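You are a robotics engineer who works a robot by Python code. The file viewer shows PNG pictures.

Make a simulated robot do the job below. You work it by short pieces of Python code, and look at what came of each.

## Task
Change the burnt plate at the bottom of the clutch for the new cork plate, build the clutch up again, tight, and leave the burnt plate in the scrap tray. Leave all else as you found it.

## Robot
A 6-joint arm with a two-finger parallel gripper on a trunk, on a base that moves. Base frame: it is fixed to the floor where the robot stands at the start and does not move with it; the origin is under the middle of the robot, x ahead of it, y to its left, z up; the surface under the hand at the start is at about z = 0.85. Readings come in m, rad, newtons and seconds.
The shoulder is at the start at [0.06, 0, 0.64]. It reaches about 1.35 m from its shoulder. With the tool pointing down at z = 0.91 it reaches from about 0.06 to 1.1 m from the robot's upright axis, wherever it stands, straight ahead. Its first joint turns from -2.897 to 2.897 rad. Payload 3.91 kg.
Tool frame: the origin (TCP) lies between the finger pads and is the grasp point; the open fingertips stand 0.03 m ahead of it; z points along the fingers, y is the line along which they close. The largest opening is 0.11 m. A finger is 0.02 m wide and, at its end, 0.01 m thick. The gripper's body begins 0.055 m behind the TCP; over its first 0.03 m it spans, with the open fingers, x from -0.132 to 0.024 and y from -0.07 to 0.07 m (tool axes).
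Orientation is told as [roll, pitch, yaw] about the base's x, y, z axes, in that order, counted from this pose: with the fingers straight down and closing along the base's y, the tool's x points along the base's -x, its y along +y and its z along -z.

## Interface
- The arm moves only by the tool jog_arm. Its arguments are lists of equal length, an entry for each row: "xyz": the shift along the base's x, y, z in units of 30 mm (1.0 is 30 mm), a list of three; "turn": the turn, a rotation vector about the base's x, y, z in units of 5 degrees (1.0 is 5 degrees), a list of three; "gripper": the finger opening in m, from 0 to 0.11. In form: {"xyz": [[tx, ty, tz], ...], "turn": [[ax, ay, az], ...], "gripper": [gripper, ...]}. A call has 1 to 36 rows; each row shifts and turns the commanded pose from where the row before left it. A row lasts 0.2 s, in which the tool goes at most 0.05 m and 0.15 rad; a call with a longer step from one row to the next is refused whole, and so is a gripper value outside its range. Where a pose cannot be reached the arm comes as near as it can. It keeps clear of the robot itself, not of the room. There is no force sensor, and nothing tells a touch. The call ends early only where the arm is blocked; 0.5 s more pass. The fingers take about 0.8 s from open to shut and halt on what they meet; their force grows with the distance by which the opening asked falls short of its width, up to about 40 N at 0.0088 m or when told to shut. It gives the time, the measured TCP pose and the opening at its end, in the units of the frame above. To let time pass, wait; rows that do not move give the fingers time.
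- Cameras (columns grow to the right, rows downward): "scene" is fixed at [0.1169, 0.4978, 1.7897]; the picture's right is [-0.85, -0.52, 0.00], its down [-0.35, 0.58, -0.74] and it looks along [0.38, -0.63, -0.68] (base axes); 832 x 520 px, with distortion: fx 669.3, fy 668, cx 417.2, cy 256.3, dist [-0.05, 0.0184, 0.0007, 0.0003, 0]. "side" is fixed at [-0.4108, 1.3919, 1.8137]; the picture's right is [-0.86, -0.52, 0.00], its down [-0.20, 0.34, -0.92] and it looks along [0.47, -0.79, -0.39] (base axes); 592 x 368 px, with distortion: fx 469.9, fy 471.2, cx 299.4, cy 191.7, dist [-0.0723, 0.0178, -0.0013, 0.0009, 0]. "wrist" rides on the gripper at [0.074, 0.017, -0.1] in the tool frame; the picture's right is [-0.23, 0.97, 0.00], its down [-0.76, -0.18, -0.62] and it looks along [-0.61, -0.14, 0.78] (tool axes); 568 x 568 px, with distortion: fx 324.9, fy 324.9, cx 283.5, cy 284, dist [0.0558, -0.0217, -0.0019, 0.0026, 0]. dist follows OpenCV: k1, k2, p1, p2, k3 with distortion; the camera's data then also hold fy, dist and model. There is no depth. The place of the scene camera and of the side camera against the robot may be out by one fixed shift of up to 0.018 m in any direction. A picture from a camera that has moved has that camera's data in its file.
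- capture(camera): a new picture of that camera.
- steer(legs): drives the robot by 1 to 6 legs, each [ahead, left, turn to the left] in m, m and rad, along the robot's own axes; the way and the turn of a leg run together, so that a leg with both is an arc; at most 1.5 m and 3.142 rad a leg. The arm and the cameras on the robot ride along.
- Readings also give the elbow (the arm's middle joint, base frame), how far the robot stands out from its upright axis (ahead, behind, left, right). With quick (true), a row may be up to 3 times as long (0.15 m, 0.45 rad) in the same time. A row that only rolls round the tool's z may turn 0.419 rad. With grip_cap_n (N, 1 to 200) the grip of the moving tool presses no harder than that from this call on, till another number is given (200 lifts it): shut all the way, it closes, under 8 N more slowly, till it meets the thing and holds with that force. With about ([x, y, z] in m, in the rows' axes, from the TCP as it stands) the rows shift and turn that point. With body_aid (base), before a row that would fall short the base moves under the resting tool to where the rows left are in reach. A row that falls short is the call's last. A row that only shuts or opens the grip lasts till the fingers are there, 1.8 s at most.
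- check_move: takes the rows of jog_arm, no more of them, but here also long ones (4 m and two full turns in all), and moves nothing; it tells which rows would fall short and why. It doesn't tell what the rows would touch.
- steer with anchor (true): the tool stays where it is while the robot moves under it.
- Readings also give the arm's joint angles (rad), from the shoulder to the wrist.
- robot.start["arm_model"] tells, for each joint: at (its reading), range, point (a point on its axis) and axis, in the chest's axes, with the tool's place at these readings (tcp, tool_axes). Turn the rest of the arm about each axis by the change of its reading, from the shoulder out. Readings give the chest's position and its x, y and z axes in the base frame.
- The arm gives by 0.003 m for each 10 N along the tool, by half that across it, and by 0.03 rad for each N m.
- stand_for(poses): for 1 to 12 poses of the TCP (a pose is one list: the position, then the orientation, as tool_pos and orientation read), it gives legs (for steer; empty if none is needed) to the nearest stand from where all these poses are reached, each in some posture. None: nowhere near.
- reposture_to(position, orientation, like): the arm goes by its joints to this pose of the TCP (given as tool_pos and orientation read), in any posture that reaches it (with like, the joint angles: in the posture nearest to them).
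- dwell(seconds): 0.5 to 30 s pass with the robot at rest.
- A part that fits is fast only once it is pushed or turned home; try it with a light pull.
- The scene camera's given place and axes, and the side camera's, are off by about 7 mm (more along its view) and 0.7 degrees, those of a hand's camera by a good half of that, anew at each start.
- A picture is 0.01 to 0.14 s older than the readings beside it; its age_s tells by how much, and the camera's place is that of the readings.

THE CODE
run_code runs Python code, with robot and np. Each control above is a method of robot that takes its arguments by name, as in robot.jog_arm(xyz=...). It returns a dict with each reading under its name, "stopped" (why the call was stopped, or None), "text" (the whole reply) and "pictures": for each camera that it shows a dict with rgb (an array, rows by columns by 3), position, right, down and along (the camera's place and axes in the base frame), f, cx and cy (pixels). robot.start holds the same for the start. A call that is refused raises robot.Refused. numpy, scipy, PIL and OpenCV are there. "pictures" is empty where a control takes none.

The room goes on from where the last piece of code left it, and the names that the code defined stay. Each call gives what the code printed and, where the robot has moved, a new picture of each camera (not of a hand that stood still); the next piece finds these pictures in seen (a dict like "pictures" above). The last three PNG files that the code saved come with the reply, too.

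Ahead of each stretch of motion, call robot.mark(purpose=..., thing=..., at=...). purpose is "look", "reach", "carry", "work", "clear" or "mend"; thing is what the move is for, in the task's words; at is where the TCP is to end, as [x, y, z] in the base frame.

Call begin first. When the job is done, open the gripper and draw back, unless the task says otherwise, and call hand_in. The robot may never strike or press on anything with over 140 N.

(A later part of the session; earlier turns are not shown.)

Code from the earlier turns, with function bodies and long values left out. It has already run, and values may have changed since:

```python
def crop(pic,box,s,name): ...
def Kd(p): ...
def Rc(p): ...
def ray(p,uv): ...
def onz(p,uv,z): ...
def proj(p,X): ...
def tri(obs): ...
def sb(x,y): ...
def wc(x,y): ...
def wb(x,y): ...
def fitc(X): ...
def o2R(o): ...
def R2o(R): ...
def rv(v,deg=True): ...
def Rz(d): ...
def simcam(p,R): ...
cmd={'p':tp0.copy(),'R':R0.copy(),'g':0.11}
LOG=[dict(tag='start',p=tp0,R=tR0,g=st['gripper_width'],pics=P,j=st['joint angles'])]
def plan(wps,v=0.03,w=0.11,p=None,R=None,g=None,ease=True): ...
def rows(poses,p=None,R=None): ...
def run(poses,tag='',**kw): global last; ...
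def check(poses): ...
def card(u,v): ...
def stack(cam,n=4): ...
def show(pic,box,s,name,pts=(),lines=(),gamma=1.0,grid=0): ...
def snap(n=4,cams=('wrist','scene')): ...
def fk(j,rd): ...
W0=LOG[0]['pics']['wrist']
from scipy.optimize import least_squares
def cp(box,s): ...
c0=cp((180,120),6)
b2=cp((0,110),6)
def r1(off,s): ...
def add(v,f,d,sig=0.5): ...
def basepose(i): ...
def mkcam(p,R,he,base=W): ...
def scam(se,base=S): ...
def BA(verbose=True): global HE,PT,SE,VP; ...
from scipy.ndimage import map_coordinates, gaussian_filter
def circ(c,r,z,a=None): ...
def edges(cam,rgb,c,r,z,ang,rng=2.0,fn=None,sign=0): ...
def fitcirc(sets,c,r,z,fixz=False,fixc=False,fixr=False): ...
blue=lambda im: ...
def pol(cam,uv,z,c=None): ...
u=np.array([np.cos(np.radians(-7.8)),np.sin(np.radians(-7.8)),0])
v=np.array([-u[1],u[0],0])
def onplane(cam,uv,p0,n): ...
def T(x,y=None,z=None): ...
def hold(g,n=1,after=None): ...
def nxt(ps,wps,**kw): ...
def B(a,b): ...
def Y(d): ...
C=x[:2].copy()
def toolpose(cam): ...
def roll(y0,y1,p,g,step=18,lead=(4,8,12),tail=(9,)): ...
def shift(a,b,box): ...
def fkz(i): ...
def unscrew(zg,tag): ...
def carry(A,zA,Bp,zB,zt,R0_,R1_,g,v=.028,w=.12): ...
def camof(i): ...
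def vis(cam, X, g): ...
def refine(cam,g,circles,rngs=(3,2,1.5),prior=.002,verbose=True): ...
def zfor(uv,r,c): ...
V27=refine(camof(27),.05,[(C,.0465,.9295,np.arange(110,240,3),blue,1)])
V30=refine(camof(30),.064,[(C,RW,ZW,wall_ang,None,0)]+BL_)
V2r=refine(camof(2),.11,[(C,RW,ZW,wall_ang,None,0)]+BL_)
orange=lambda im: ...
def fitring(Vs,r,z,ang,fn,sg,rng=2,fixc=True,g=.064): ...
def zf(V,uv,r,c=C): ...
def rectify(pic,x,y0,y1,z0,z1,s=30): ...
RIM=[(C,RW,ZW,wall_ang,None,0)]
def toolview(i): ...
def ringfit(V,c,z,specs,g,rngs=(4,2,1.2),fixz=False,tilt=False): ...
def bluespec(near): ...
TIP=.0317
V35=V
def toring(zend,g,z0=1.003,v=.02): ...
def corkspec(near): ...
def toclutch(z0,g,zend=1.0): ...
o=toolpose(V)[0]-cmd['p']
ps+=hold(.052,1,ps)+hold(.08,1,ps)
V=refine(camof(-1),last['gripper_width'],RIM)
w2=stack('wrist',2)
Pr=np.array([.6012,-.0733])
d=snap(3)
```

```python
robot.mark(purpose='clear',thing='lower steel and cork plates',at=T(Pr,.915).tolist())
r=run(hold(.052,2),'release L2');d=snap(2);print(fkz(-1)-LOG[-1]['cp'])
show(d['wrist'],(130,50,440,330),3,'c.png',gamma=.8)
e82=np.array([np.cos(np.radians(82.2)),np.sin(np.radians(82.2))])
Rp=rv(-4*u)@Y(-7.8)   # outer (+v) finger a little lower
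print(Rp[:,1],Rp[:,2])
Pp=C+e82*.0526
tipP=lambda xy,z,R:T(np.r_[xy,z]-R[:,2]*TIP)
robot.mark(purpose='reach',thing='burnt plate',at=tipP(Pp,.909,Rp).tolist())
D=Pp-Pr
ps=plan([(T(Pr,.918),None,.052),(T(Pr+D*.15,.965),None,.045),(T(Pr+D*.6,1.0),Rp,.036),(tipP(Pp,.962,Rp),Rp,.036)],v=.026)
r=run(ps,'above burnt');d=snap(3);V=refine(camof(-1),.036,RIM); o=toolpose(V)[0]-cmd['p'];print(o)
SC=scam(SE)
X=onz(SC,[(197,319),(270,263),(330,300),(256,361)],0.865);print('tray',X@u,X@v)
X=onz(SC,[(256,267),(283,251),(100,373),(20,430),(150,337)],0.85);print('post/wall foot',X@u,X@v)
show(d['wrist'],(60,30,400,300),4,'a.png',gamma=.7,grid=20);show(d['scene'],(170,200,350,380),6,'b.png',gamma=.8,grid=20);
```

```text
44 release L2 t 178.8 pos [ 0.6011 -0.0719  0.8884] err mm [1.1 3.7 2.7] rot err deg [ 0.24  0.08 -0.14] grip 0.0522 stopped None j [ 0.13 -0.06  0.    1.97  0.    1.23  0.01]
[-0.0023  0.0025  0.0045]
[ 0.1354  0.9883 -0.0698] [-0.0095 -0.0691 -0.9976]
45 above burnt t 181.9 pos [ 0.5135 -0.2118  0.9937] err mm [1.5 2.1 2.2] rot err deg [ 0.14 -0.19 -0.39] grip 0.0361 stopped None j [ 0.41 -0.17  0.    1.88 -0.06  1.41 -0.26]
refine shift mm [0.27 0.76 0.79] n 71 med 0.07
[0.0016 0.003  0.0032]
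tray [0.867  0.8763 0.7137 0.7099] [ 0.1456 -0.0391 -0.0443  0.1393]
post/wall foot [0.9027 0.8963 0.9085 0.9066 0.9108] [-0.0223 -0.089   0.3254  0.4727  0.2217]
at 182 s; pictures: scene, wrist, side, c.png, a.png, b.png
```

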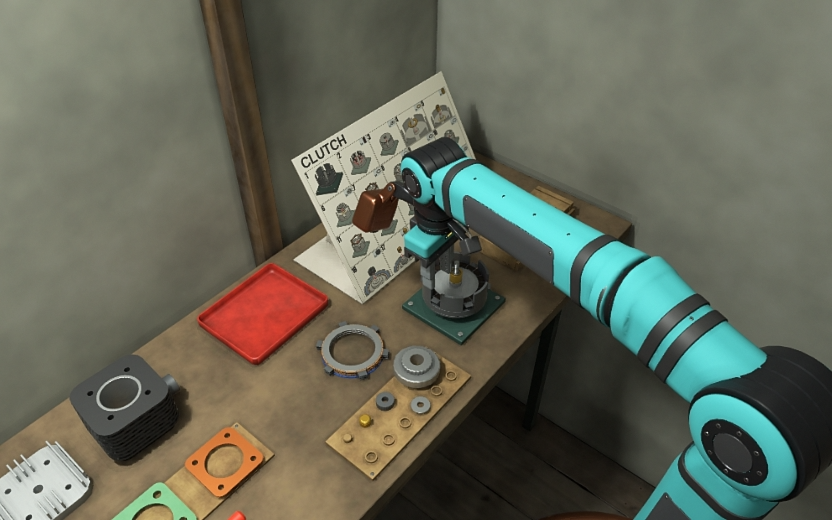

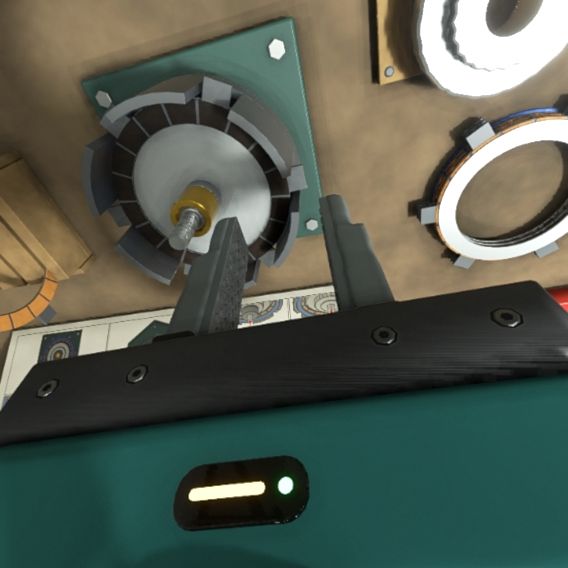

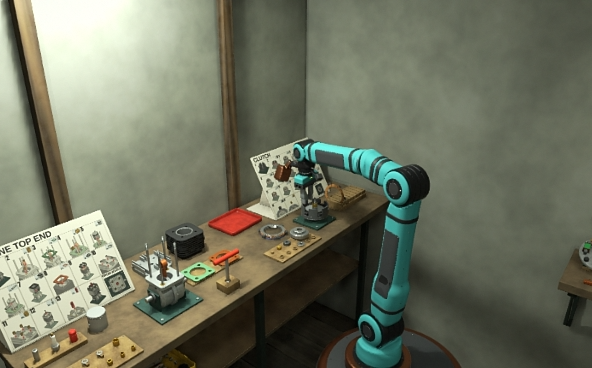

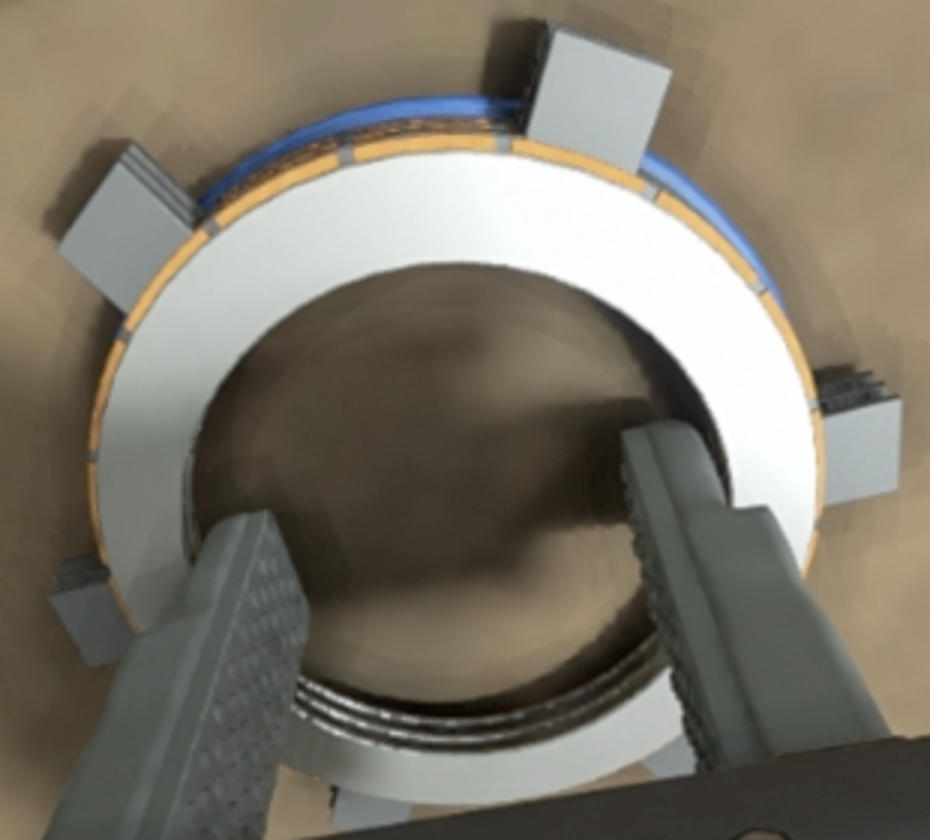

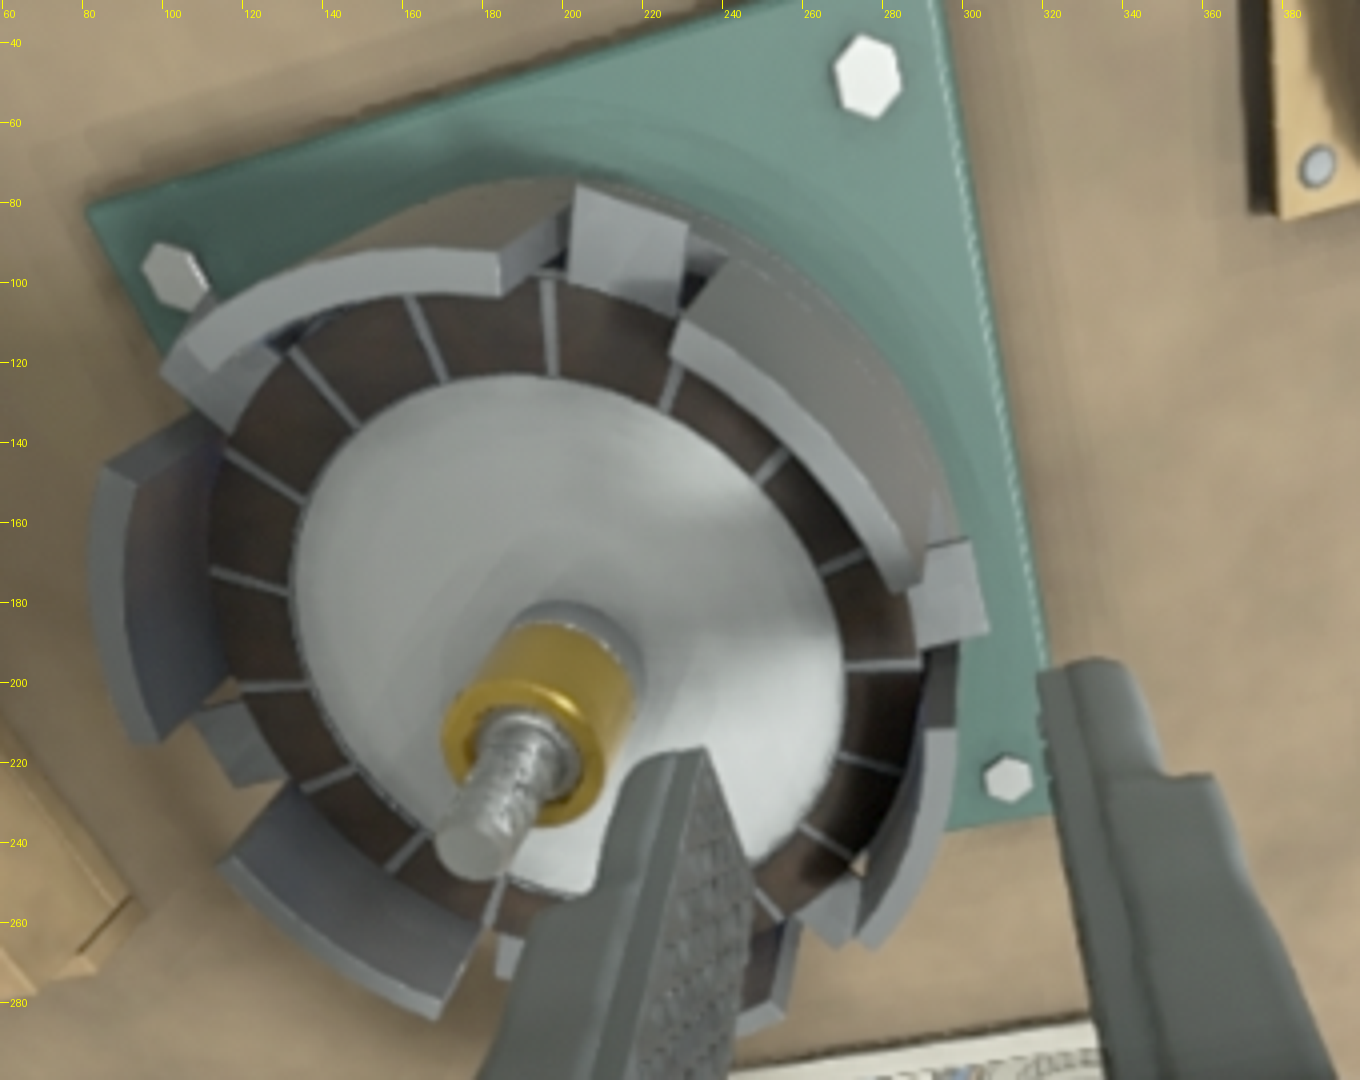

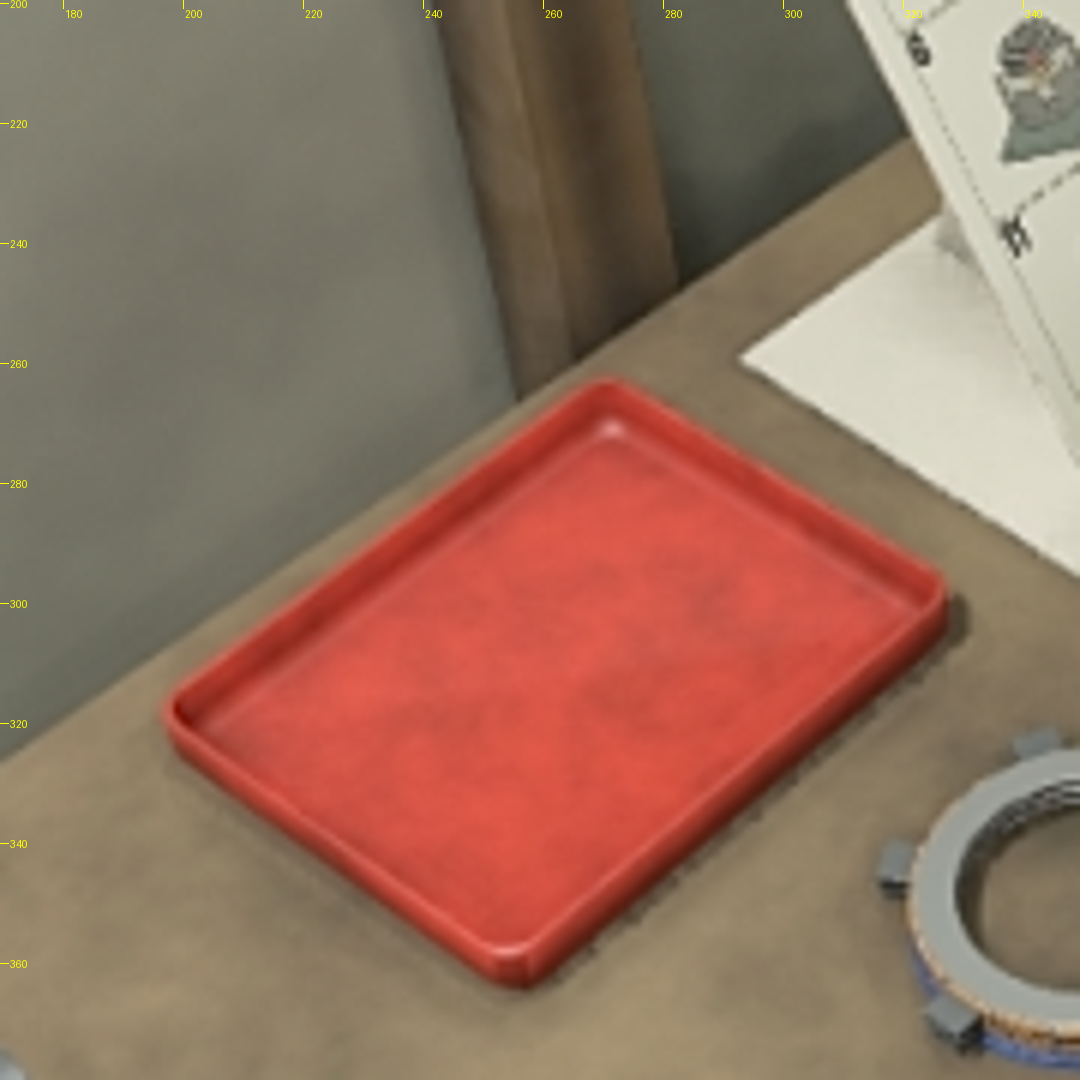

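```python
b45=cp((60,30),4)
print(pol(V,[b45(*p) for p in ((970,538),(988,632),(577,186),(689,226),(846,700),(520,374),(292,590))],.9125))
OFF=np.array([.0014,.0026,.0026])
ps=plan([(tipP(Pp,.925,Rp),Rp,.036)],v=.012);ps=nxt(ps,[(tipP(Pp,.9082,Rp),Rp,.034)],v=.005);ps+=hold(.034,1,ps)+hold(0,1,ps)
r=run(ps,'pinch burnt');d=snap(2);V=refine(camof(-1),last['gripper_width'],RIM); p_,R_=toolpose(V);print(p_+R_[:,2]*TIP,fkz(-1)-LOG[-1]['cp'])
show(d['wrist'],(30,60,400,340),3.5,'c.png',gamma=.7)
robot.mark(purpose='carry',thing='burnt plate',at=T(B(.745,.076),.885).tolist())
r=run(plan([(tipP(Pp,.94,Rp),Rp,0)],v=.006),'lift burnt');d=snap(2)
show(d['wrist'],(30,60,400,340),3.5,'a.png',gamma=.7);show(d['scene'],(400,235,510,330),10,'b.png',gamma=.8);
```

```text
[[64.1, 88.9], [63.9, 76.5], [63.6, 148.6], [63.6, 136.2], [42.2, 65.3], [42.0, 158.5], [41.6, -128.2]]
46 pinch burnt t 184.9 pos [ 0.5138 -0.2109  0.9408] err mm [2.  3.3 3.6] rot err deg [ 0.11  0.04 -0.39] grip 0.0217 stopped None j [ 0.41 -0.16  0.    1.97 -0.07  1.31 -0.25]
refine shift mm [ 0.03 -0.16  0.55] n 59 med 0.08
[ 0.5132 -0.2135  0.9092] [0.0001 0.0024 0.0043]
47 lift burnt t 187.0 pos [ 0.5143 -0.2121  0.9714] err mm [2.5 2.1 2.4] rot err deg [ 0.11  0.04 -0.39] grip 0.0217 stopped None j [ 0.41 -0.17  0.    1.92 -0.07  1.37 -0.26]
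at 187 s; pictures: scene, wrist, side, c.png, a.png, b.png
```

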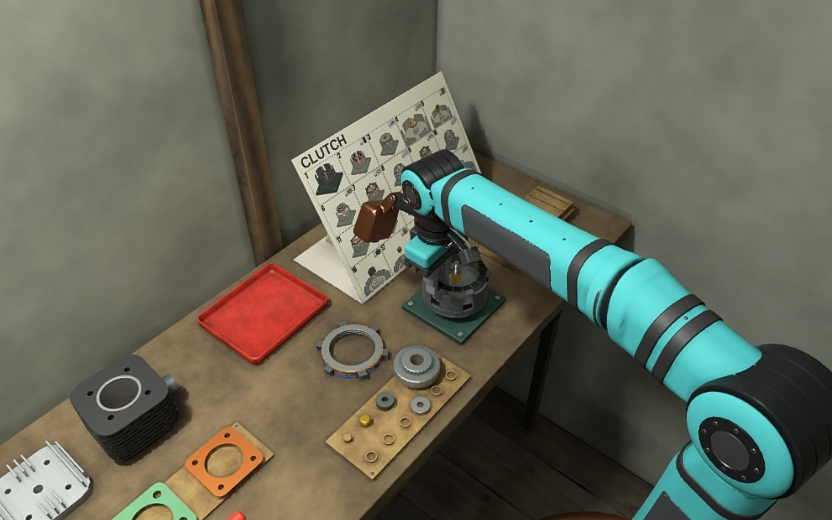

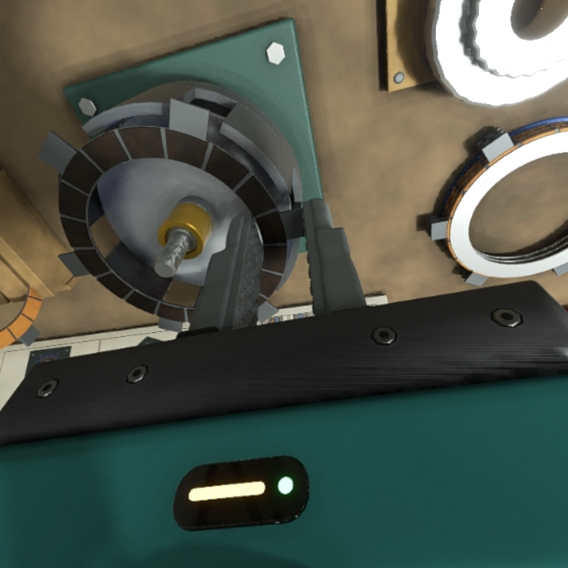

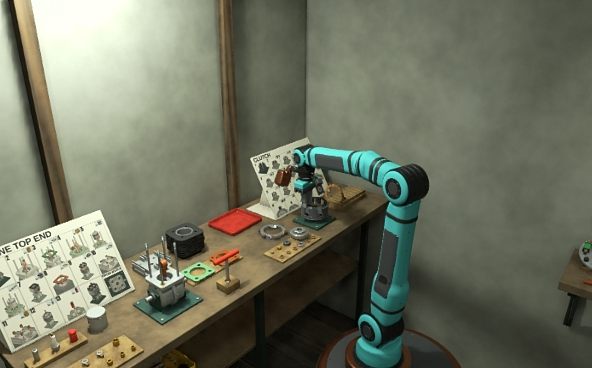

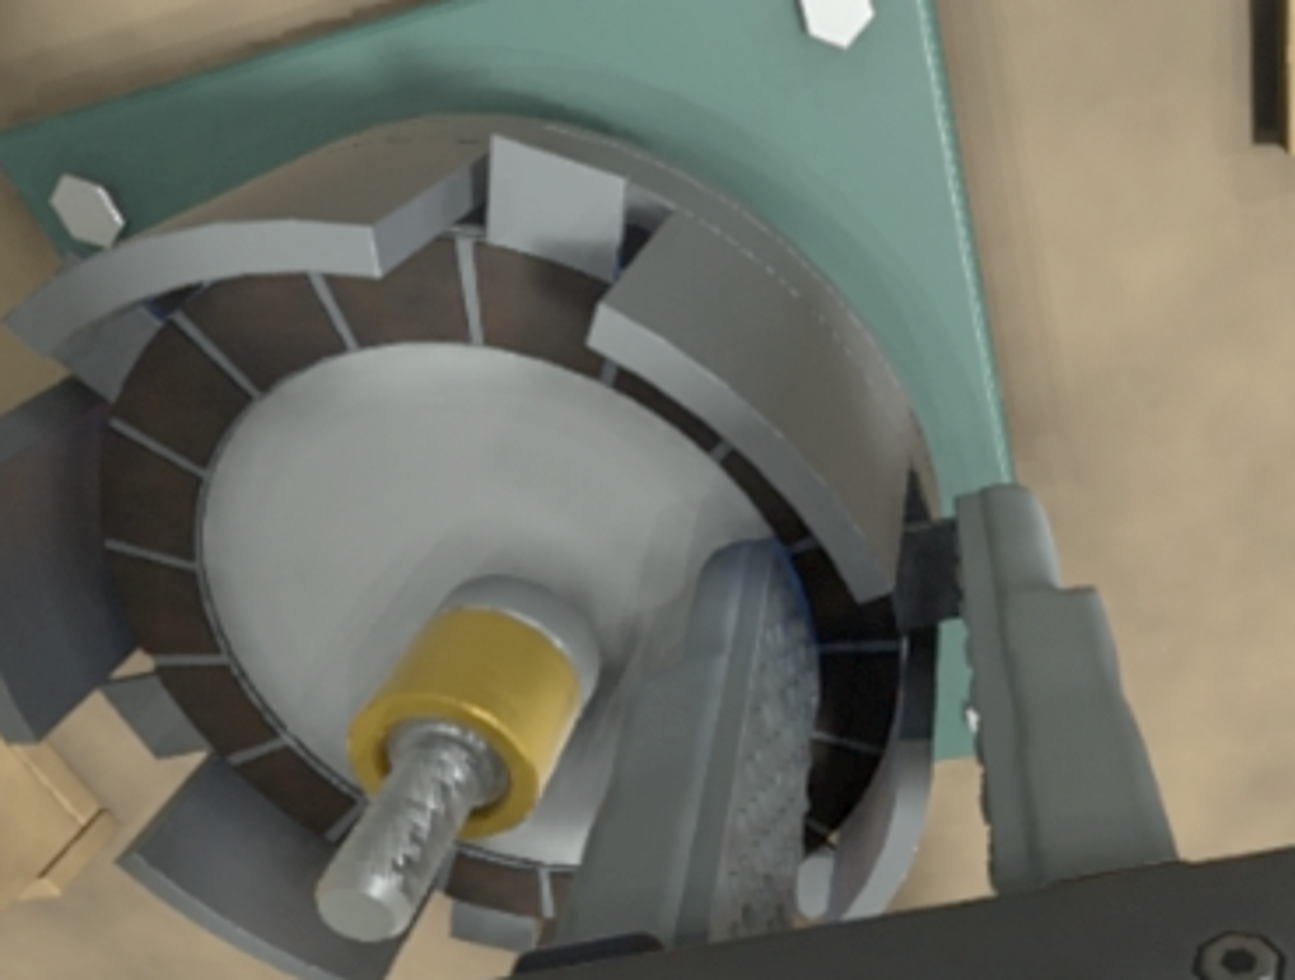

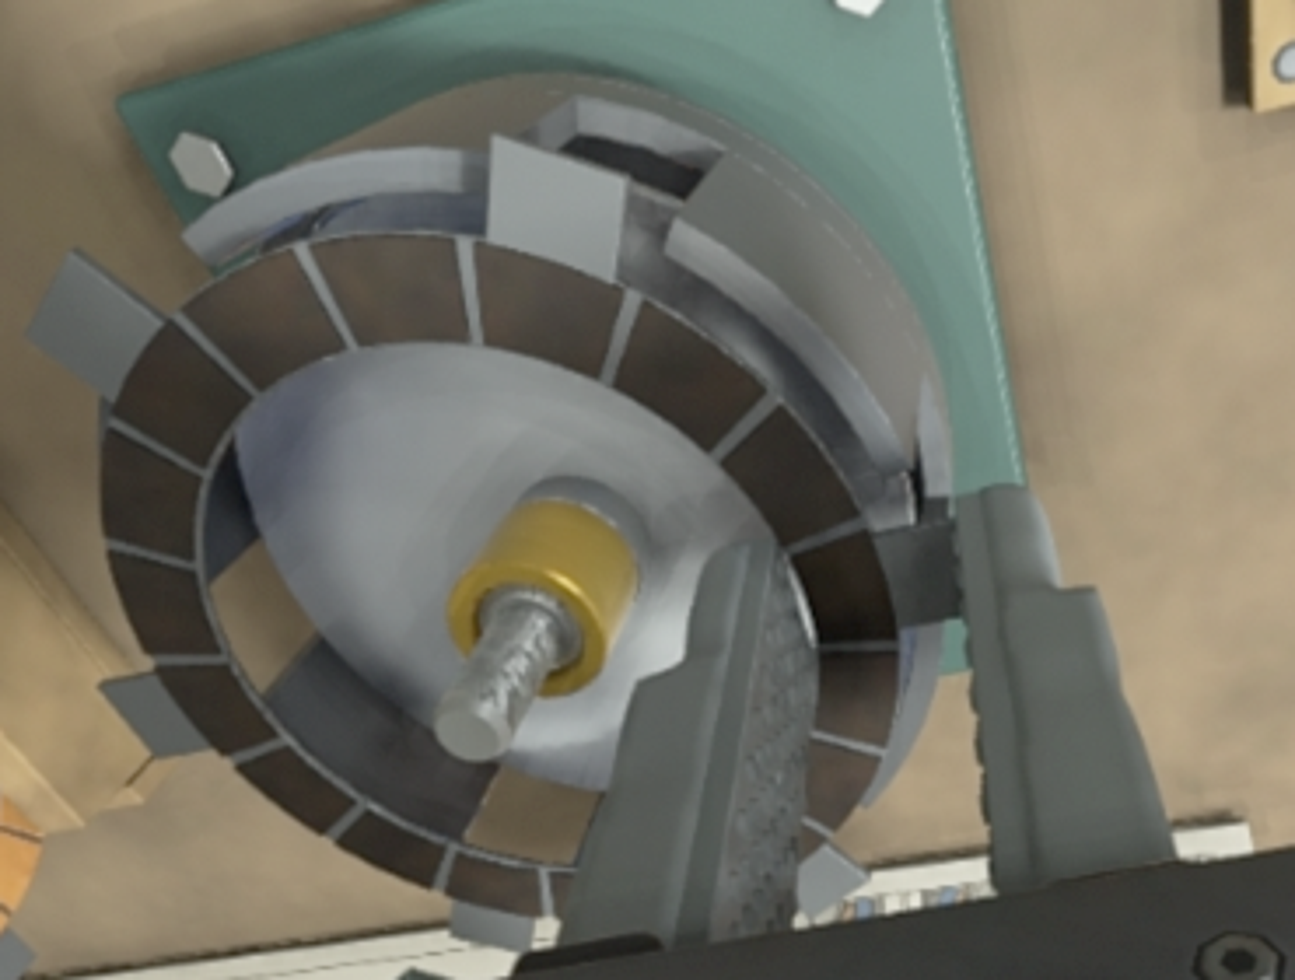

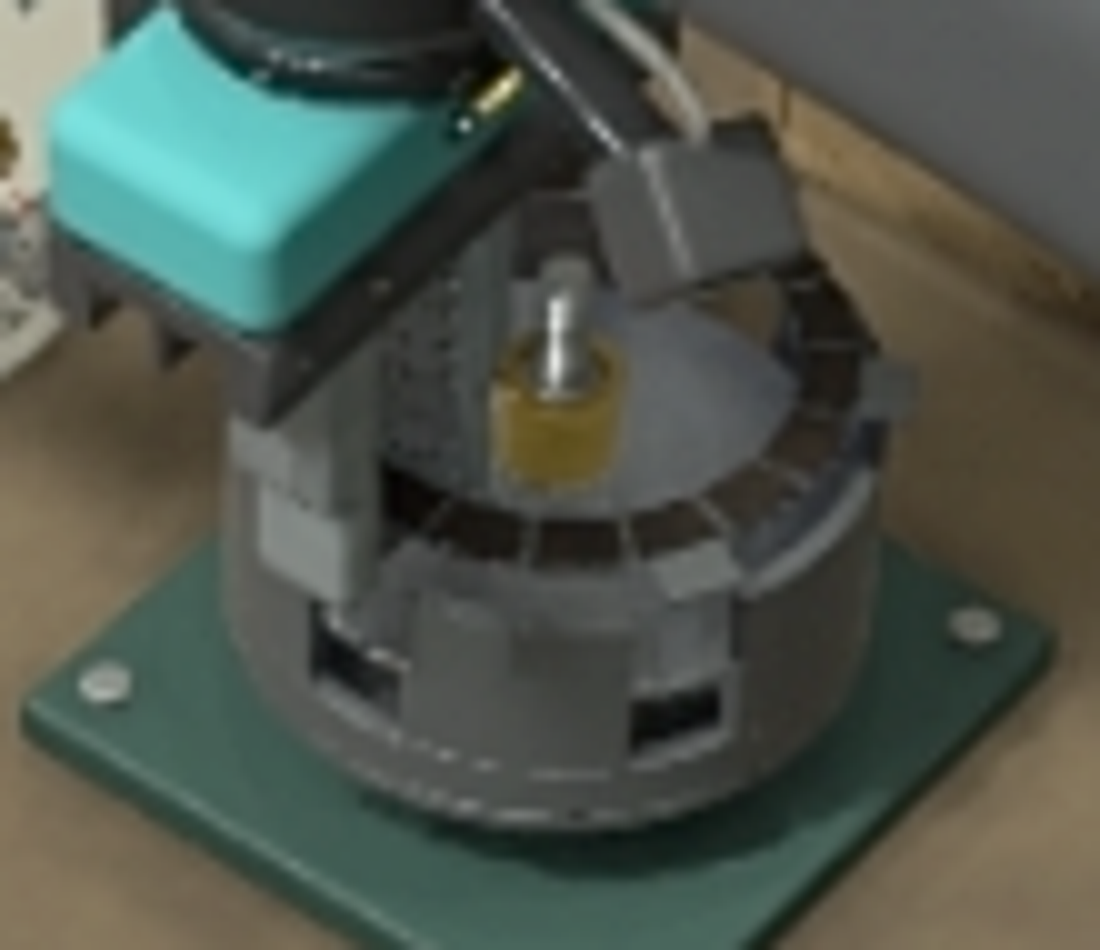

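```python
def byplate(cu,cv,z,a,g):
    R=Rz(a)@Rp; off=(Rz(a)@np.r_[e82*.0526,0])[:2]; return (tipP(B(cu,cv)+off,z,R),R,g)
cu,cv=C@u[:2],C@v[:2]
ps=plan([byplate(cu,cv,.978,0,0),byplate(cu+.02,cv+.06,.988,12,0),byplate(.66,.0,.96,38,0),byplate(.778,.046,.905,57,0),byplate(.79,.05,.872,60,0)],v=.024,w=.1)
ps=nxt(ps,[byplate(.79,.05,.8535,60,0)],v=.005)
print(len(ps));check(ps[:36])
robot.mark(purpose='carry',thing='burnt plate',at=ps[-1][0].tolist())
r=run(ps,'burnt in tray');d=snap(2);print(fkz(-1)-LOG[-1]['cp'])
show(d['wrist'],(0,20,480,340),2.8,'a.png',gamma=.8);show(d['scene'],(170,200,350,380),6,'b.png',gamma=.8);
```

```text
26
every row is in reach
48 burnt in tray t 192.4 pos [ 0.7459 -0.0242  0.8861] err mm [1.1 2.5 3.6] rot err deg [-0.04 -0.05 -0.23] grip 0.0217 stopped None j [ 0.02  0.15  0.    1.73 -0.04  1.2  -0.92]
[-0.002   0.0015  0.0063]
at 192 s; pictures: scene, wrist, side, a.png, b.png
```

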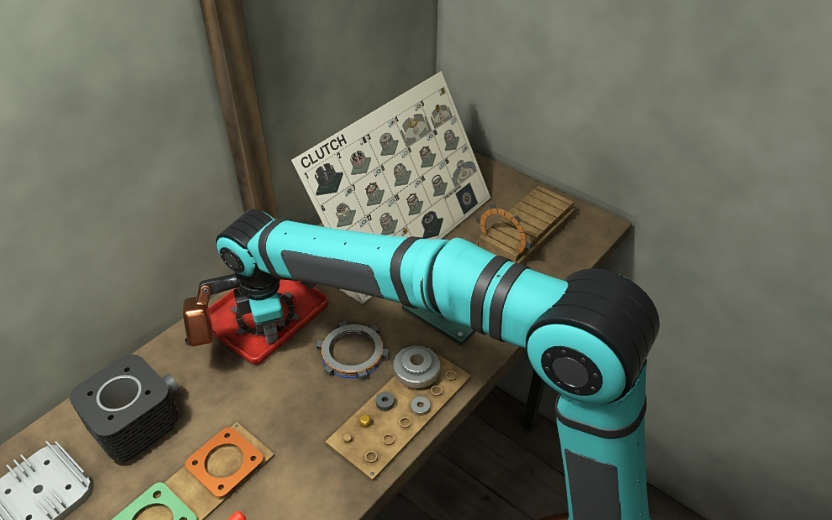

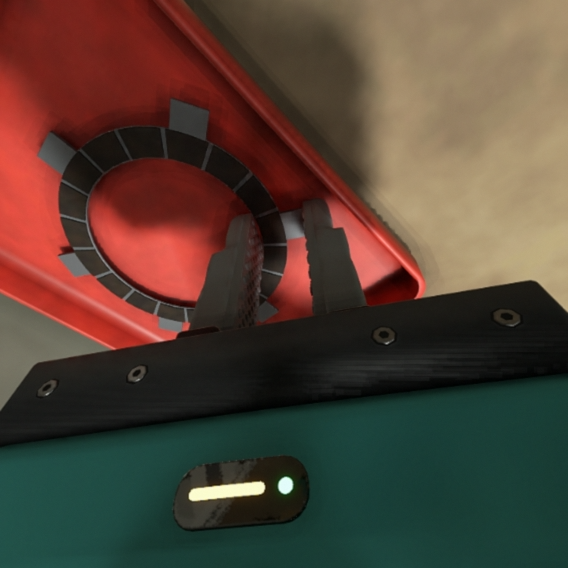

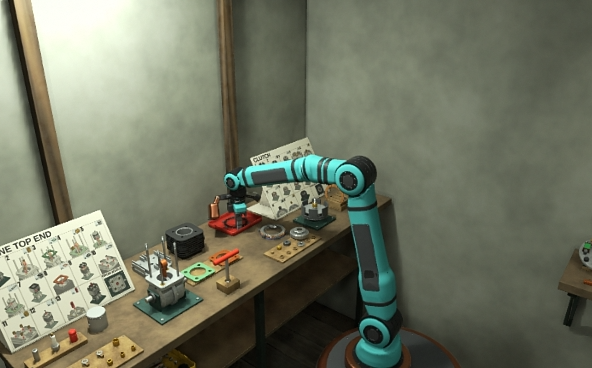

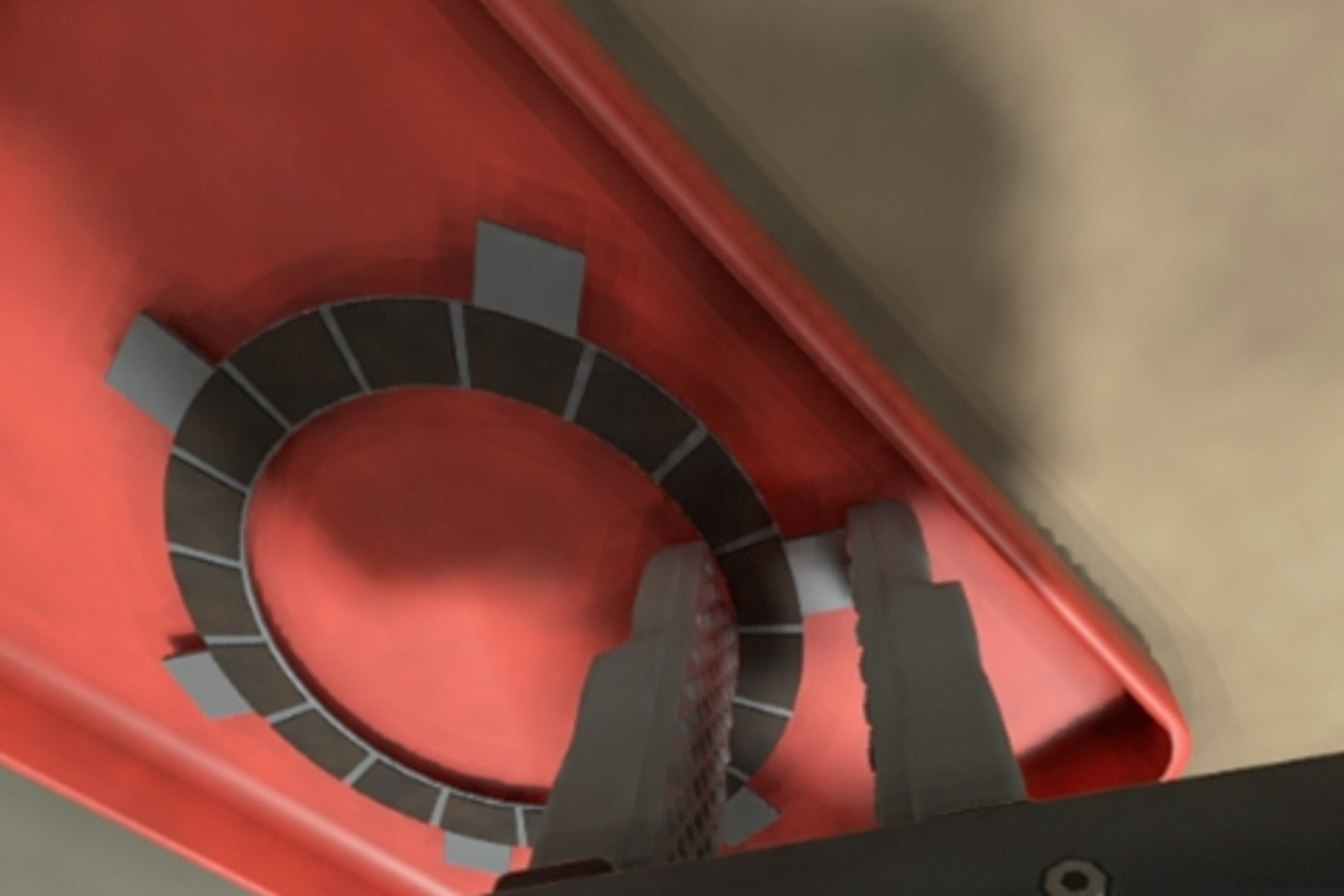

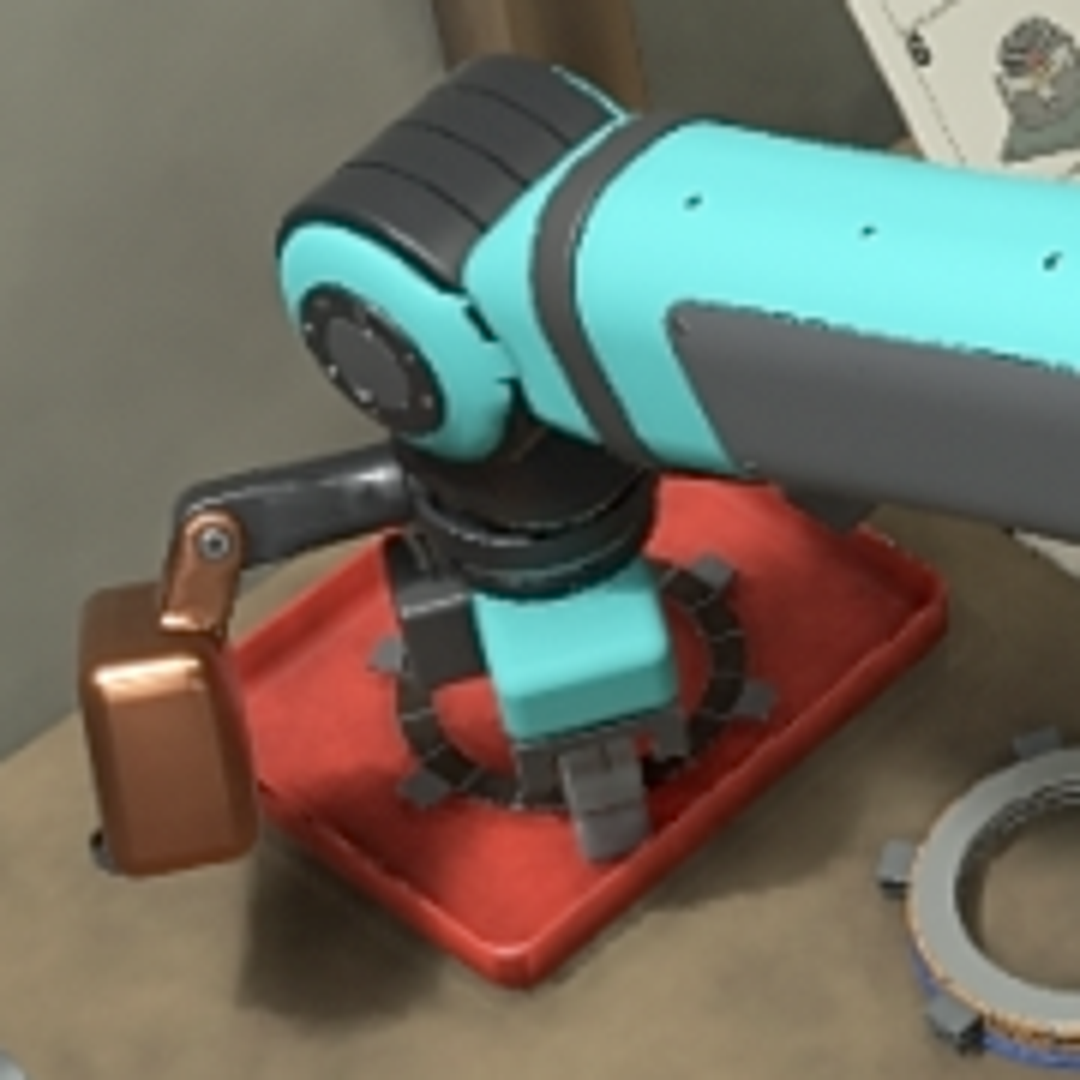

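```python
V40=refine(camof(40),.052,RIM);V0=camof(0);V0=dict(VP[0],rgb=W0['rgb'])
Z=np.array([0,0,1.])
def plateframe(x):  # centre(u,v,z), lean, yaw, spin
    R=rv(Z*x[4],False)@rv(u*x[3],False)@np.c_[u,Z,-v]@rv([0,0,x[5]],False)  # local x,y in plane; local -z faces the clutch
    return x[0]*u+x[1]*v+x[2]*Z,R
def pc(F,r,a,h=0): 
    a=np.radians(np.array(a,float));return F[0]+np.c_[r*np.cos(a),r*np.sin(a),np.full(len(a),h)]@F[1].T
def edges3(V,X,X2,Xo,rng,fn,sg):
    uv=proj(V,X);t=proj(V,X2)-uv;n=np.c_[t[:,1],-t[:,0]];n/=np.linalg.norm(n,axis=1)[:,None];n*=np.sign(((proj(V,Xo)-uv)*n).sum(1))[:,None]
    s=np.arange(-rng,rng+.01,.1);pts=uv[:,None]+s[None,:,None]*n[:,None]
    pr=map_coordinates(gaussian_filter(fn(V['rgb'].astype(float)),.6),[pts[...,1],pts[...,0]],order=3,mode='nearest')
    g=np.gradient(pr,axis=1);g=np.abs(g) if sg==0 else sg*g;k=g.argmax(1);ok=(k>0)&(k<len(s)-1)
    return pts[np.arange(len(X)),k],n,ok,g.max(1)
chroma=lambda im:100*(im[...,0]-im[...,2])/(im.sum(2)+30)
x=np.array([.548,-.3635,.9135,0,0,0.])
views=[(V2r,.11),(V27,.052),(V30,.064),(V35,.054),(V40,.052)]
for rg in (4,2.5,1.5):
    F=plateframe(x);ms=[]
    for V,g in views:
        for r,sg in ((.0423,1),(.0534,-1)):
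            a=np.arange(-15,196,3.);X=pc(F,r,a,-.0014);a=a[vis(V,X,g)]
            if len(a)<3: continue
            q,n,ok,st_=edges3(V,pc(F,r,a,-.0014),pc(F,r,a+.5,-.0014),pc(F,r+.001,a,-.0014),rg,chroma,sg);ms.append((V,r,a[ok],q[ok],n[ok]))
    tabs=[(V0,c0(727,125),(-.0637,0,0)),(V0,c0(778,922),(.0637*.5+.007*.866,.0637*.866-.0035,0)),
          (V2r,b2(18,197),(-.0637,.007,-.0007)),(V2r,b2(105,162),(-.0637,-.007,-.0007)),(V2r,b2(322,1157),(.0637*.5-.007*.866,.0637*.866+.0035,-.0007)),(V2r,b2(430,1195),(.0637*.5+.007*.866,.0637*.866-.0035,-.0007))]
    def f(x):
        F=plateframe(x);rr=[((proj(V,pc(F,r,a,-.0014))-q)*n).sum(1)/.6 for V,r,a,q,n in ms]
        for k,(V,uv,l) in enumerate(tabs):
            e=(proj(V,F[0]+F[1]@l)[0]-uv)/.3; rr.append(e[:1] if k==0 else e)
        X=F[0]+F[1]@[-.0637*.5,.0637*.866,0];rr.append([(proj(V0,X)[0,0]-c0(753,500)[0])/.3])
        return np.concatenate(rr)
    s=least_squares(f,x,loss='cauchy',x_scale=[.001,.001,.001,.01,.01,.01]);x=s.x
print(x[:3],np.degrees(x[3:]),np.median(np.abs(s.fun))*.6,s.fun[-12:]*.3)
XN=x.copy();F=plateframe(x)
def tabline(F,a,h=0):
    c,s_=np.cos(np.radians(a)),np.sin(np.radians(a));return F[0]+np.array([[r*c-t*s_,r*s_+t*c,h] for r,t in ((.053,.007),(.0637,.007),(.0637,-.007),(.053,-.007))])@F[1].T
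def plines(V,F,h=-.0014): return [proj(V,pc(F,r,np.arange(0,361,4),h)) for r in (.0423,.0534)]+[proj(V,tabline(F,a,h/2)) for a in range(0,360,60)]
show(V27,(0,120,150,320),6,'a.png',lines=plines(V27,F),gamma=.7);show(V0,(270,125,340,285),8,'b.png',lines=plines(V0,F,0),gamma=.7)
SC=scam(SE);show(LOG[-1]['pics']['scene'],(465,195,545,275),12,'c.png',lines=plines(SC,F));
```

```text
refine shift mm [-0.01  0.01 -0.22] n 57 med 0.05
[ 0.547  -0.3623  0.9147] [-0.4256 -0.911  -0.8353] 0.4461128632420485 [ 0.898  -0.1478  0.8873  0.2902 -0.071  -0.3524 -0.6179  1.3359  0.2269 -0.1173 -0.4824  1.9956]
at 192 s; pictures: a.png, b.png, c.png
```

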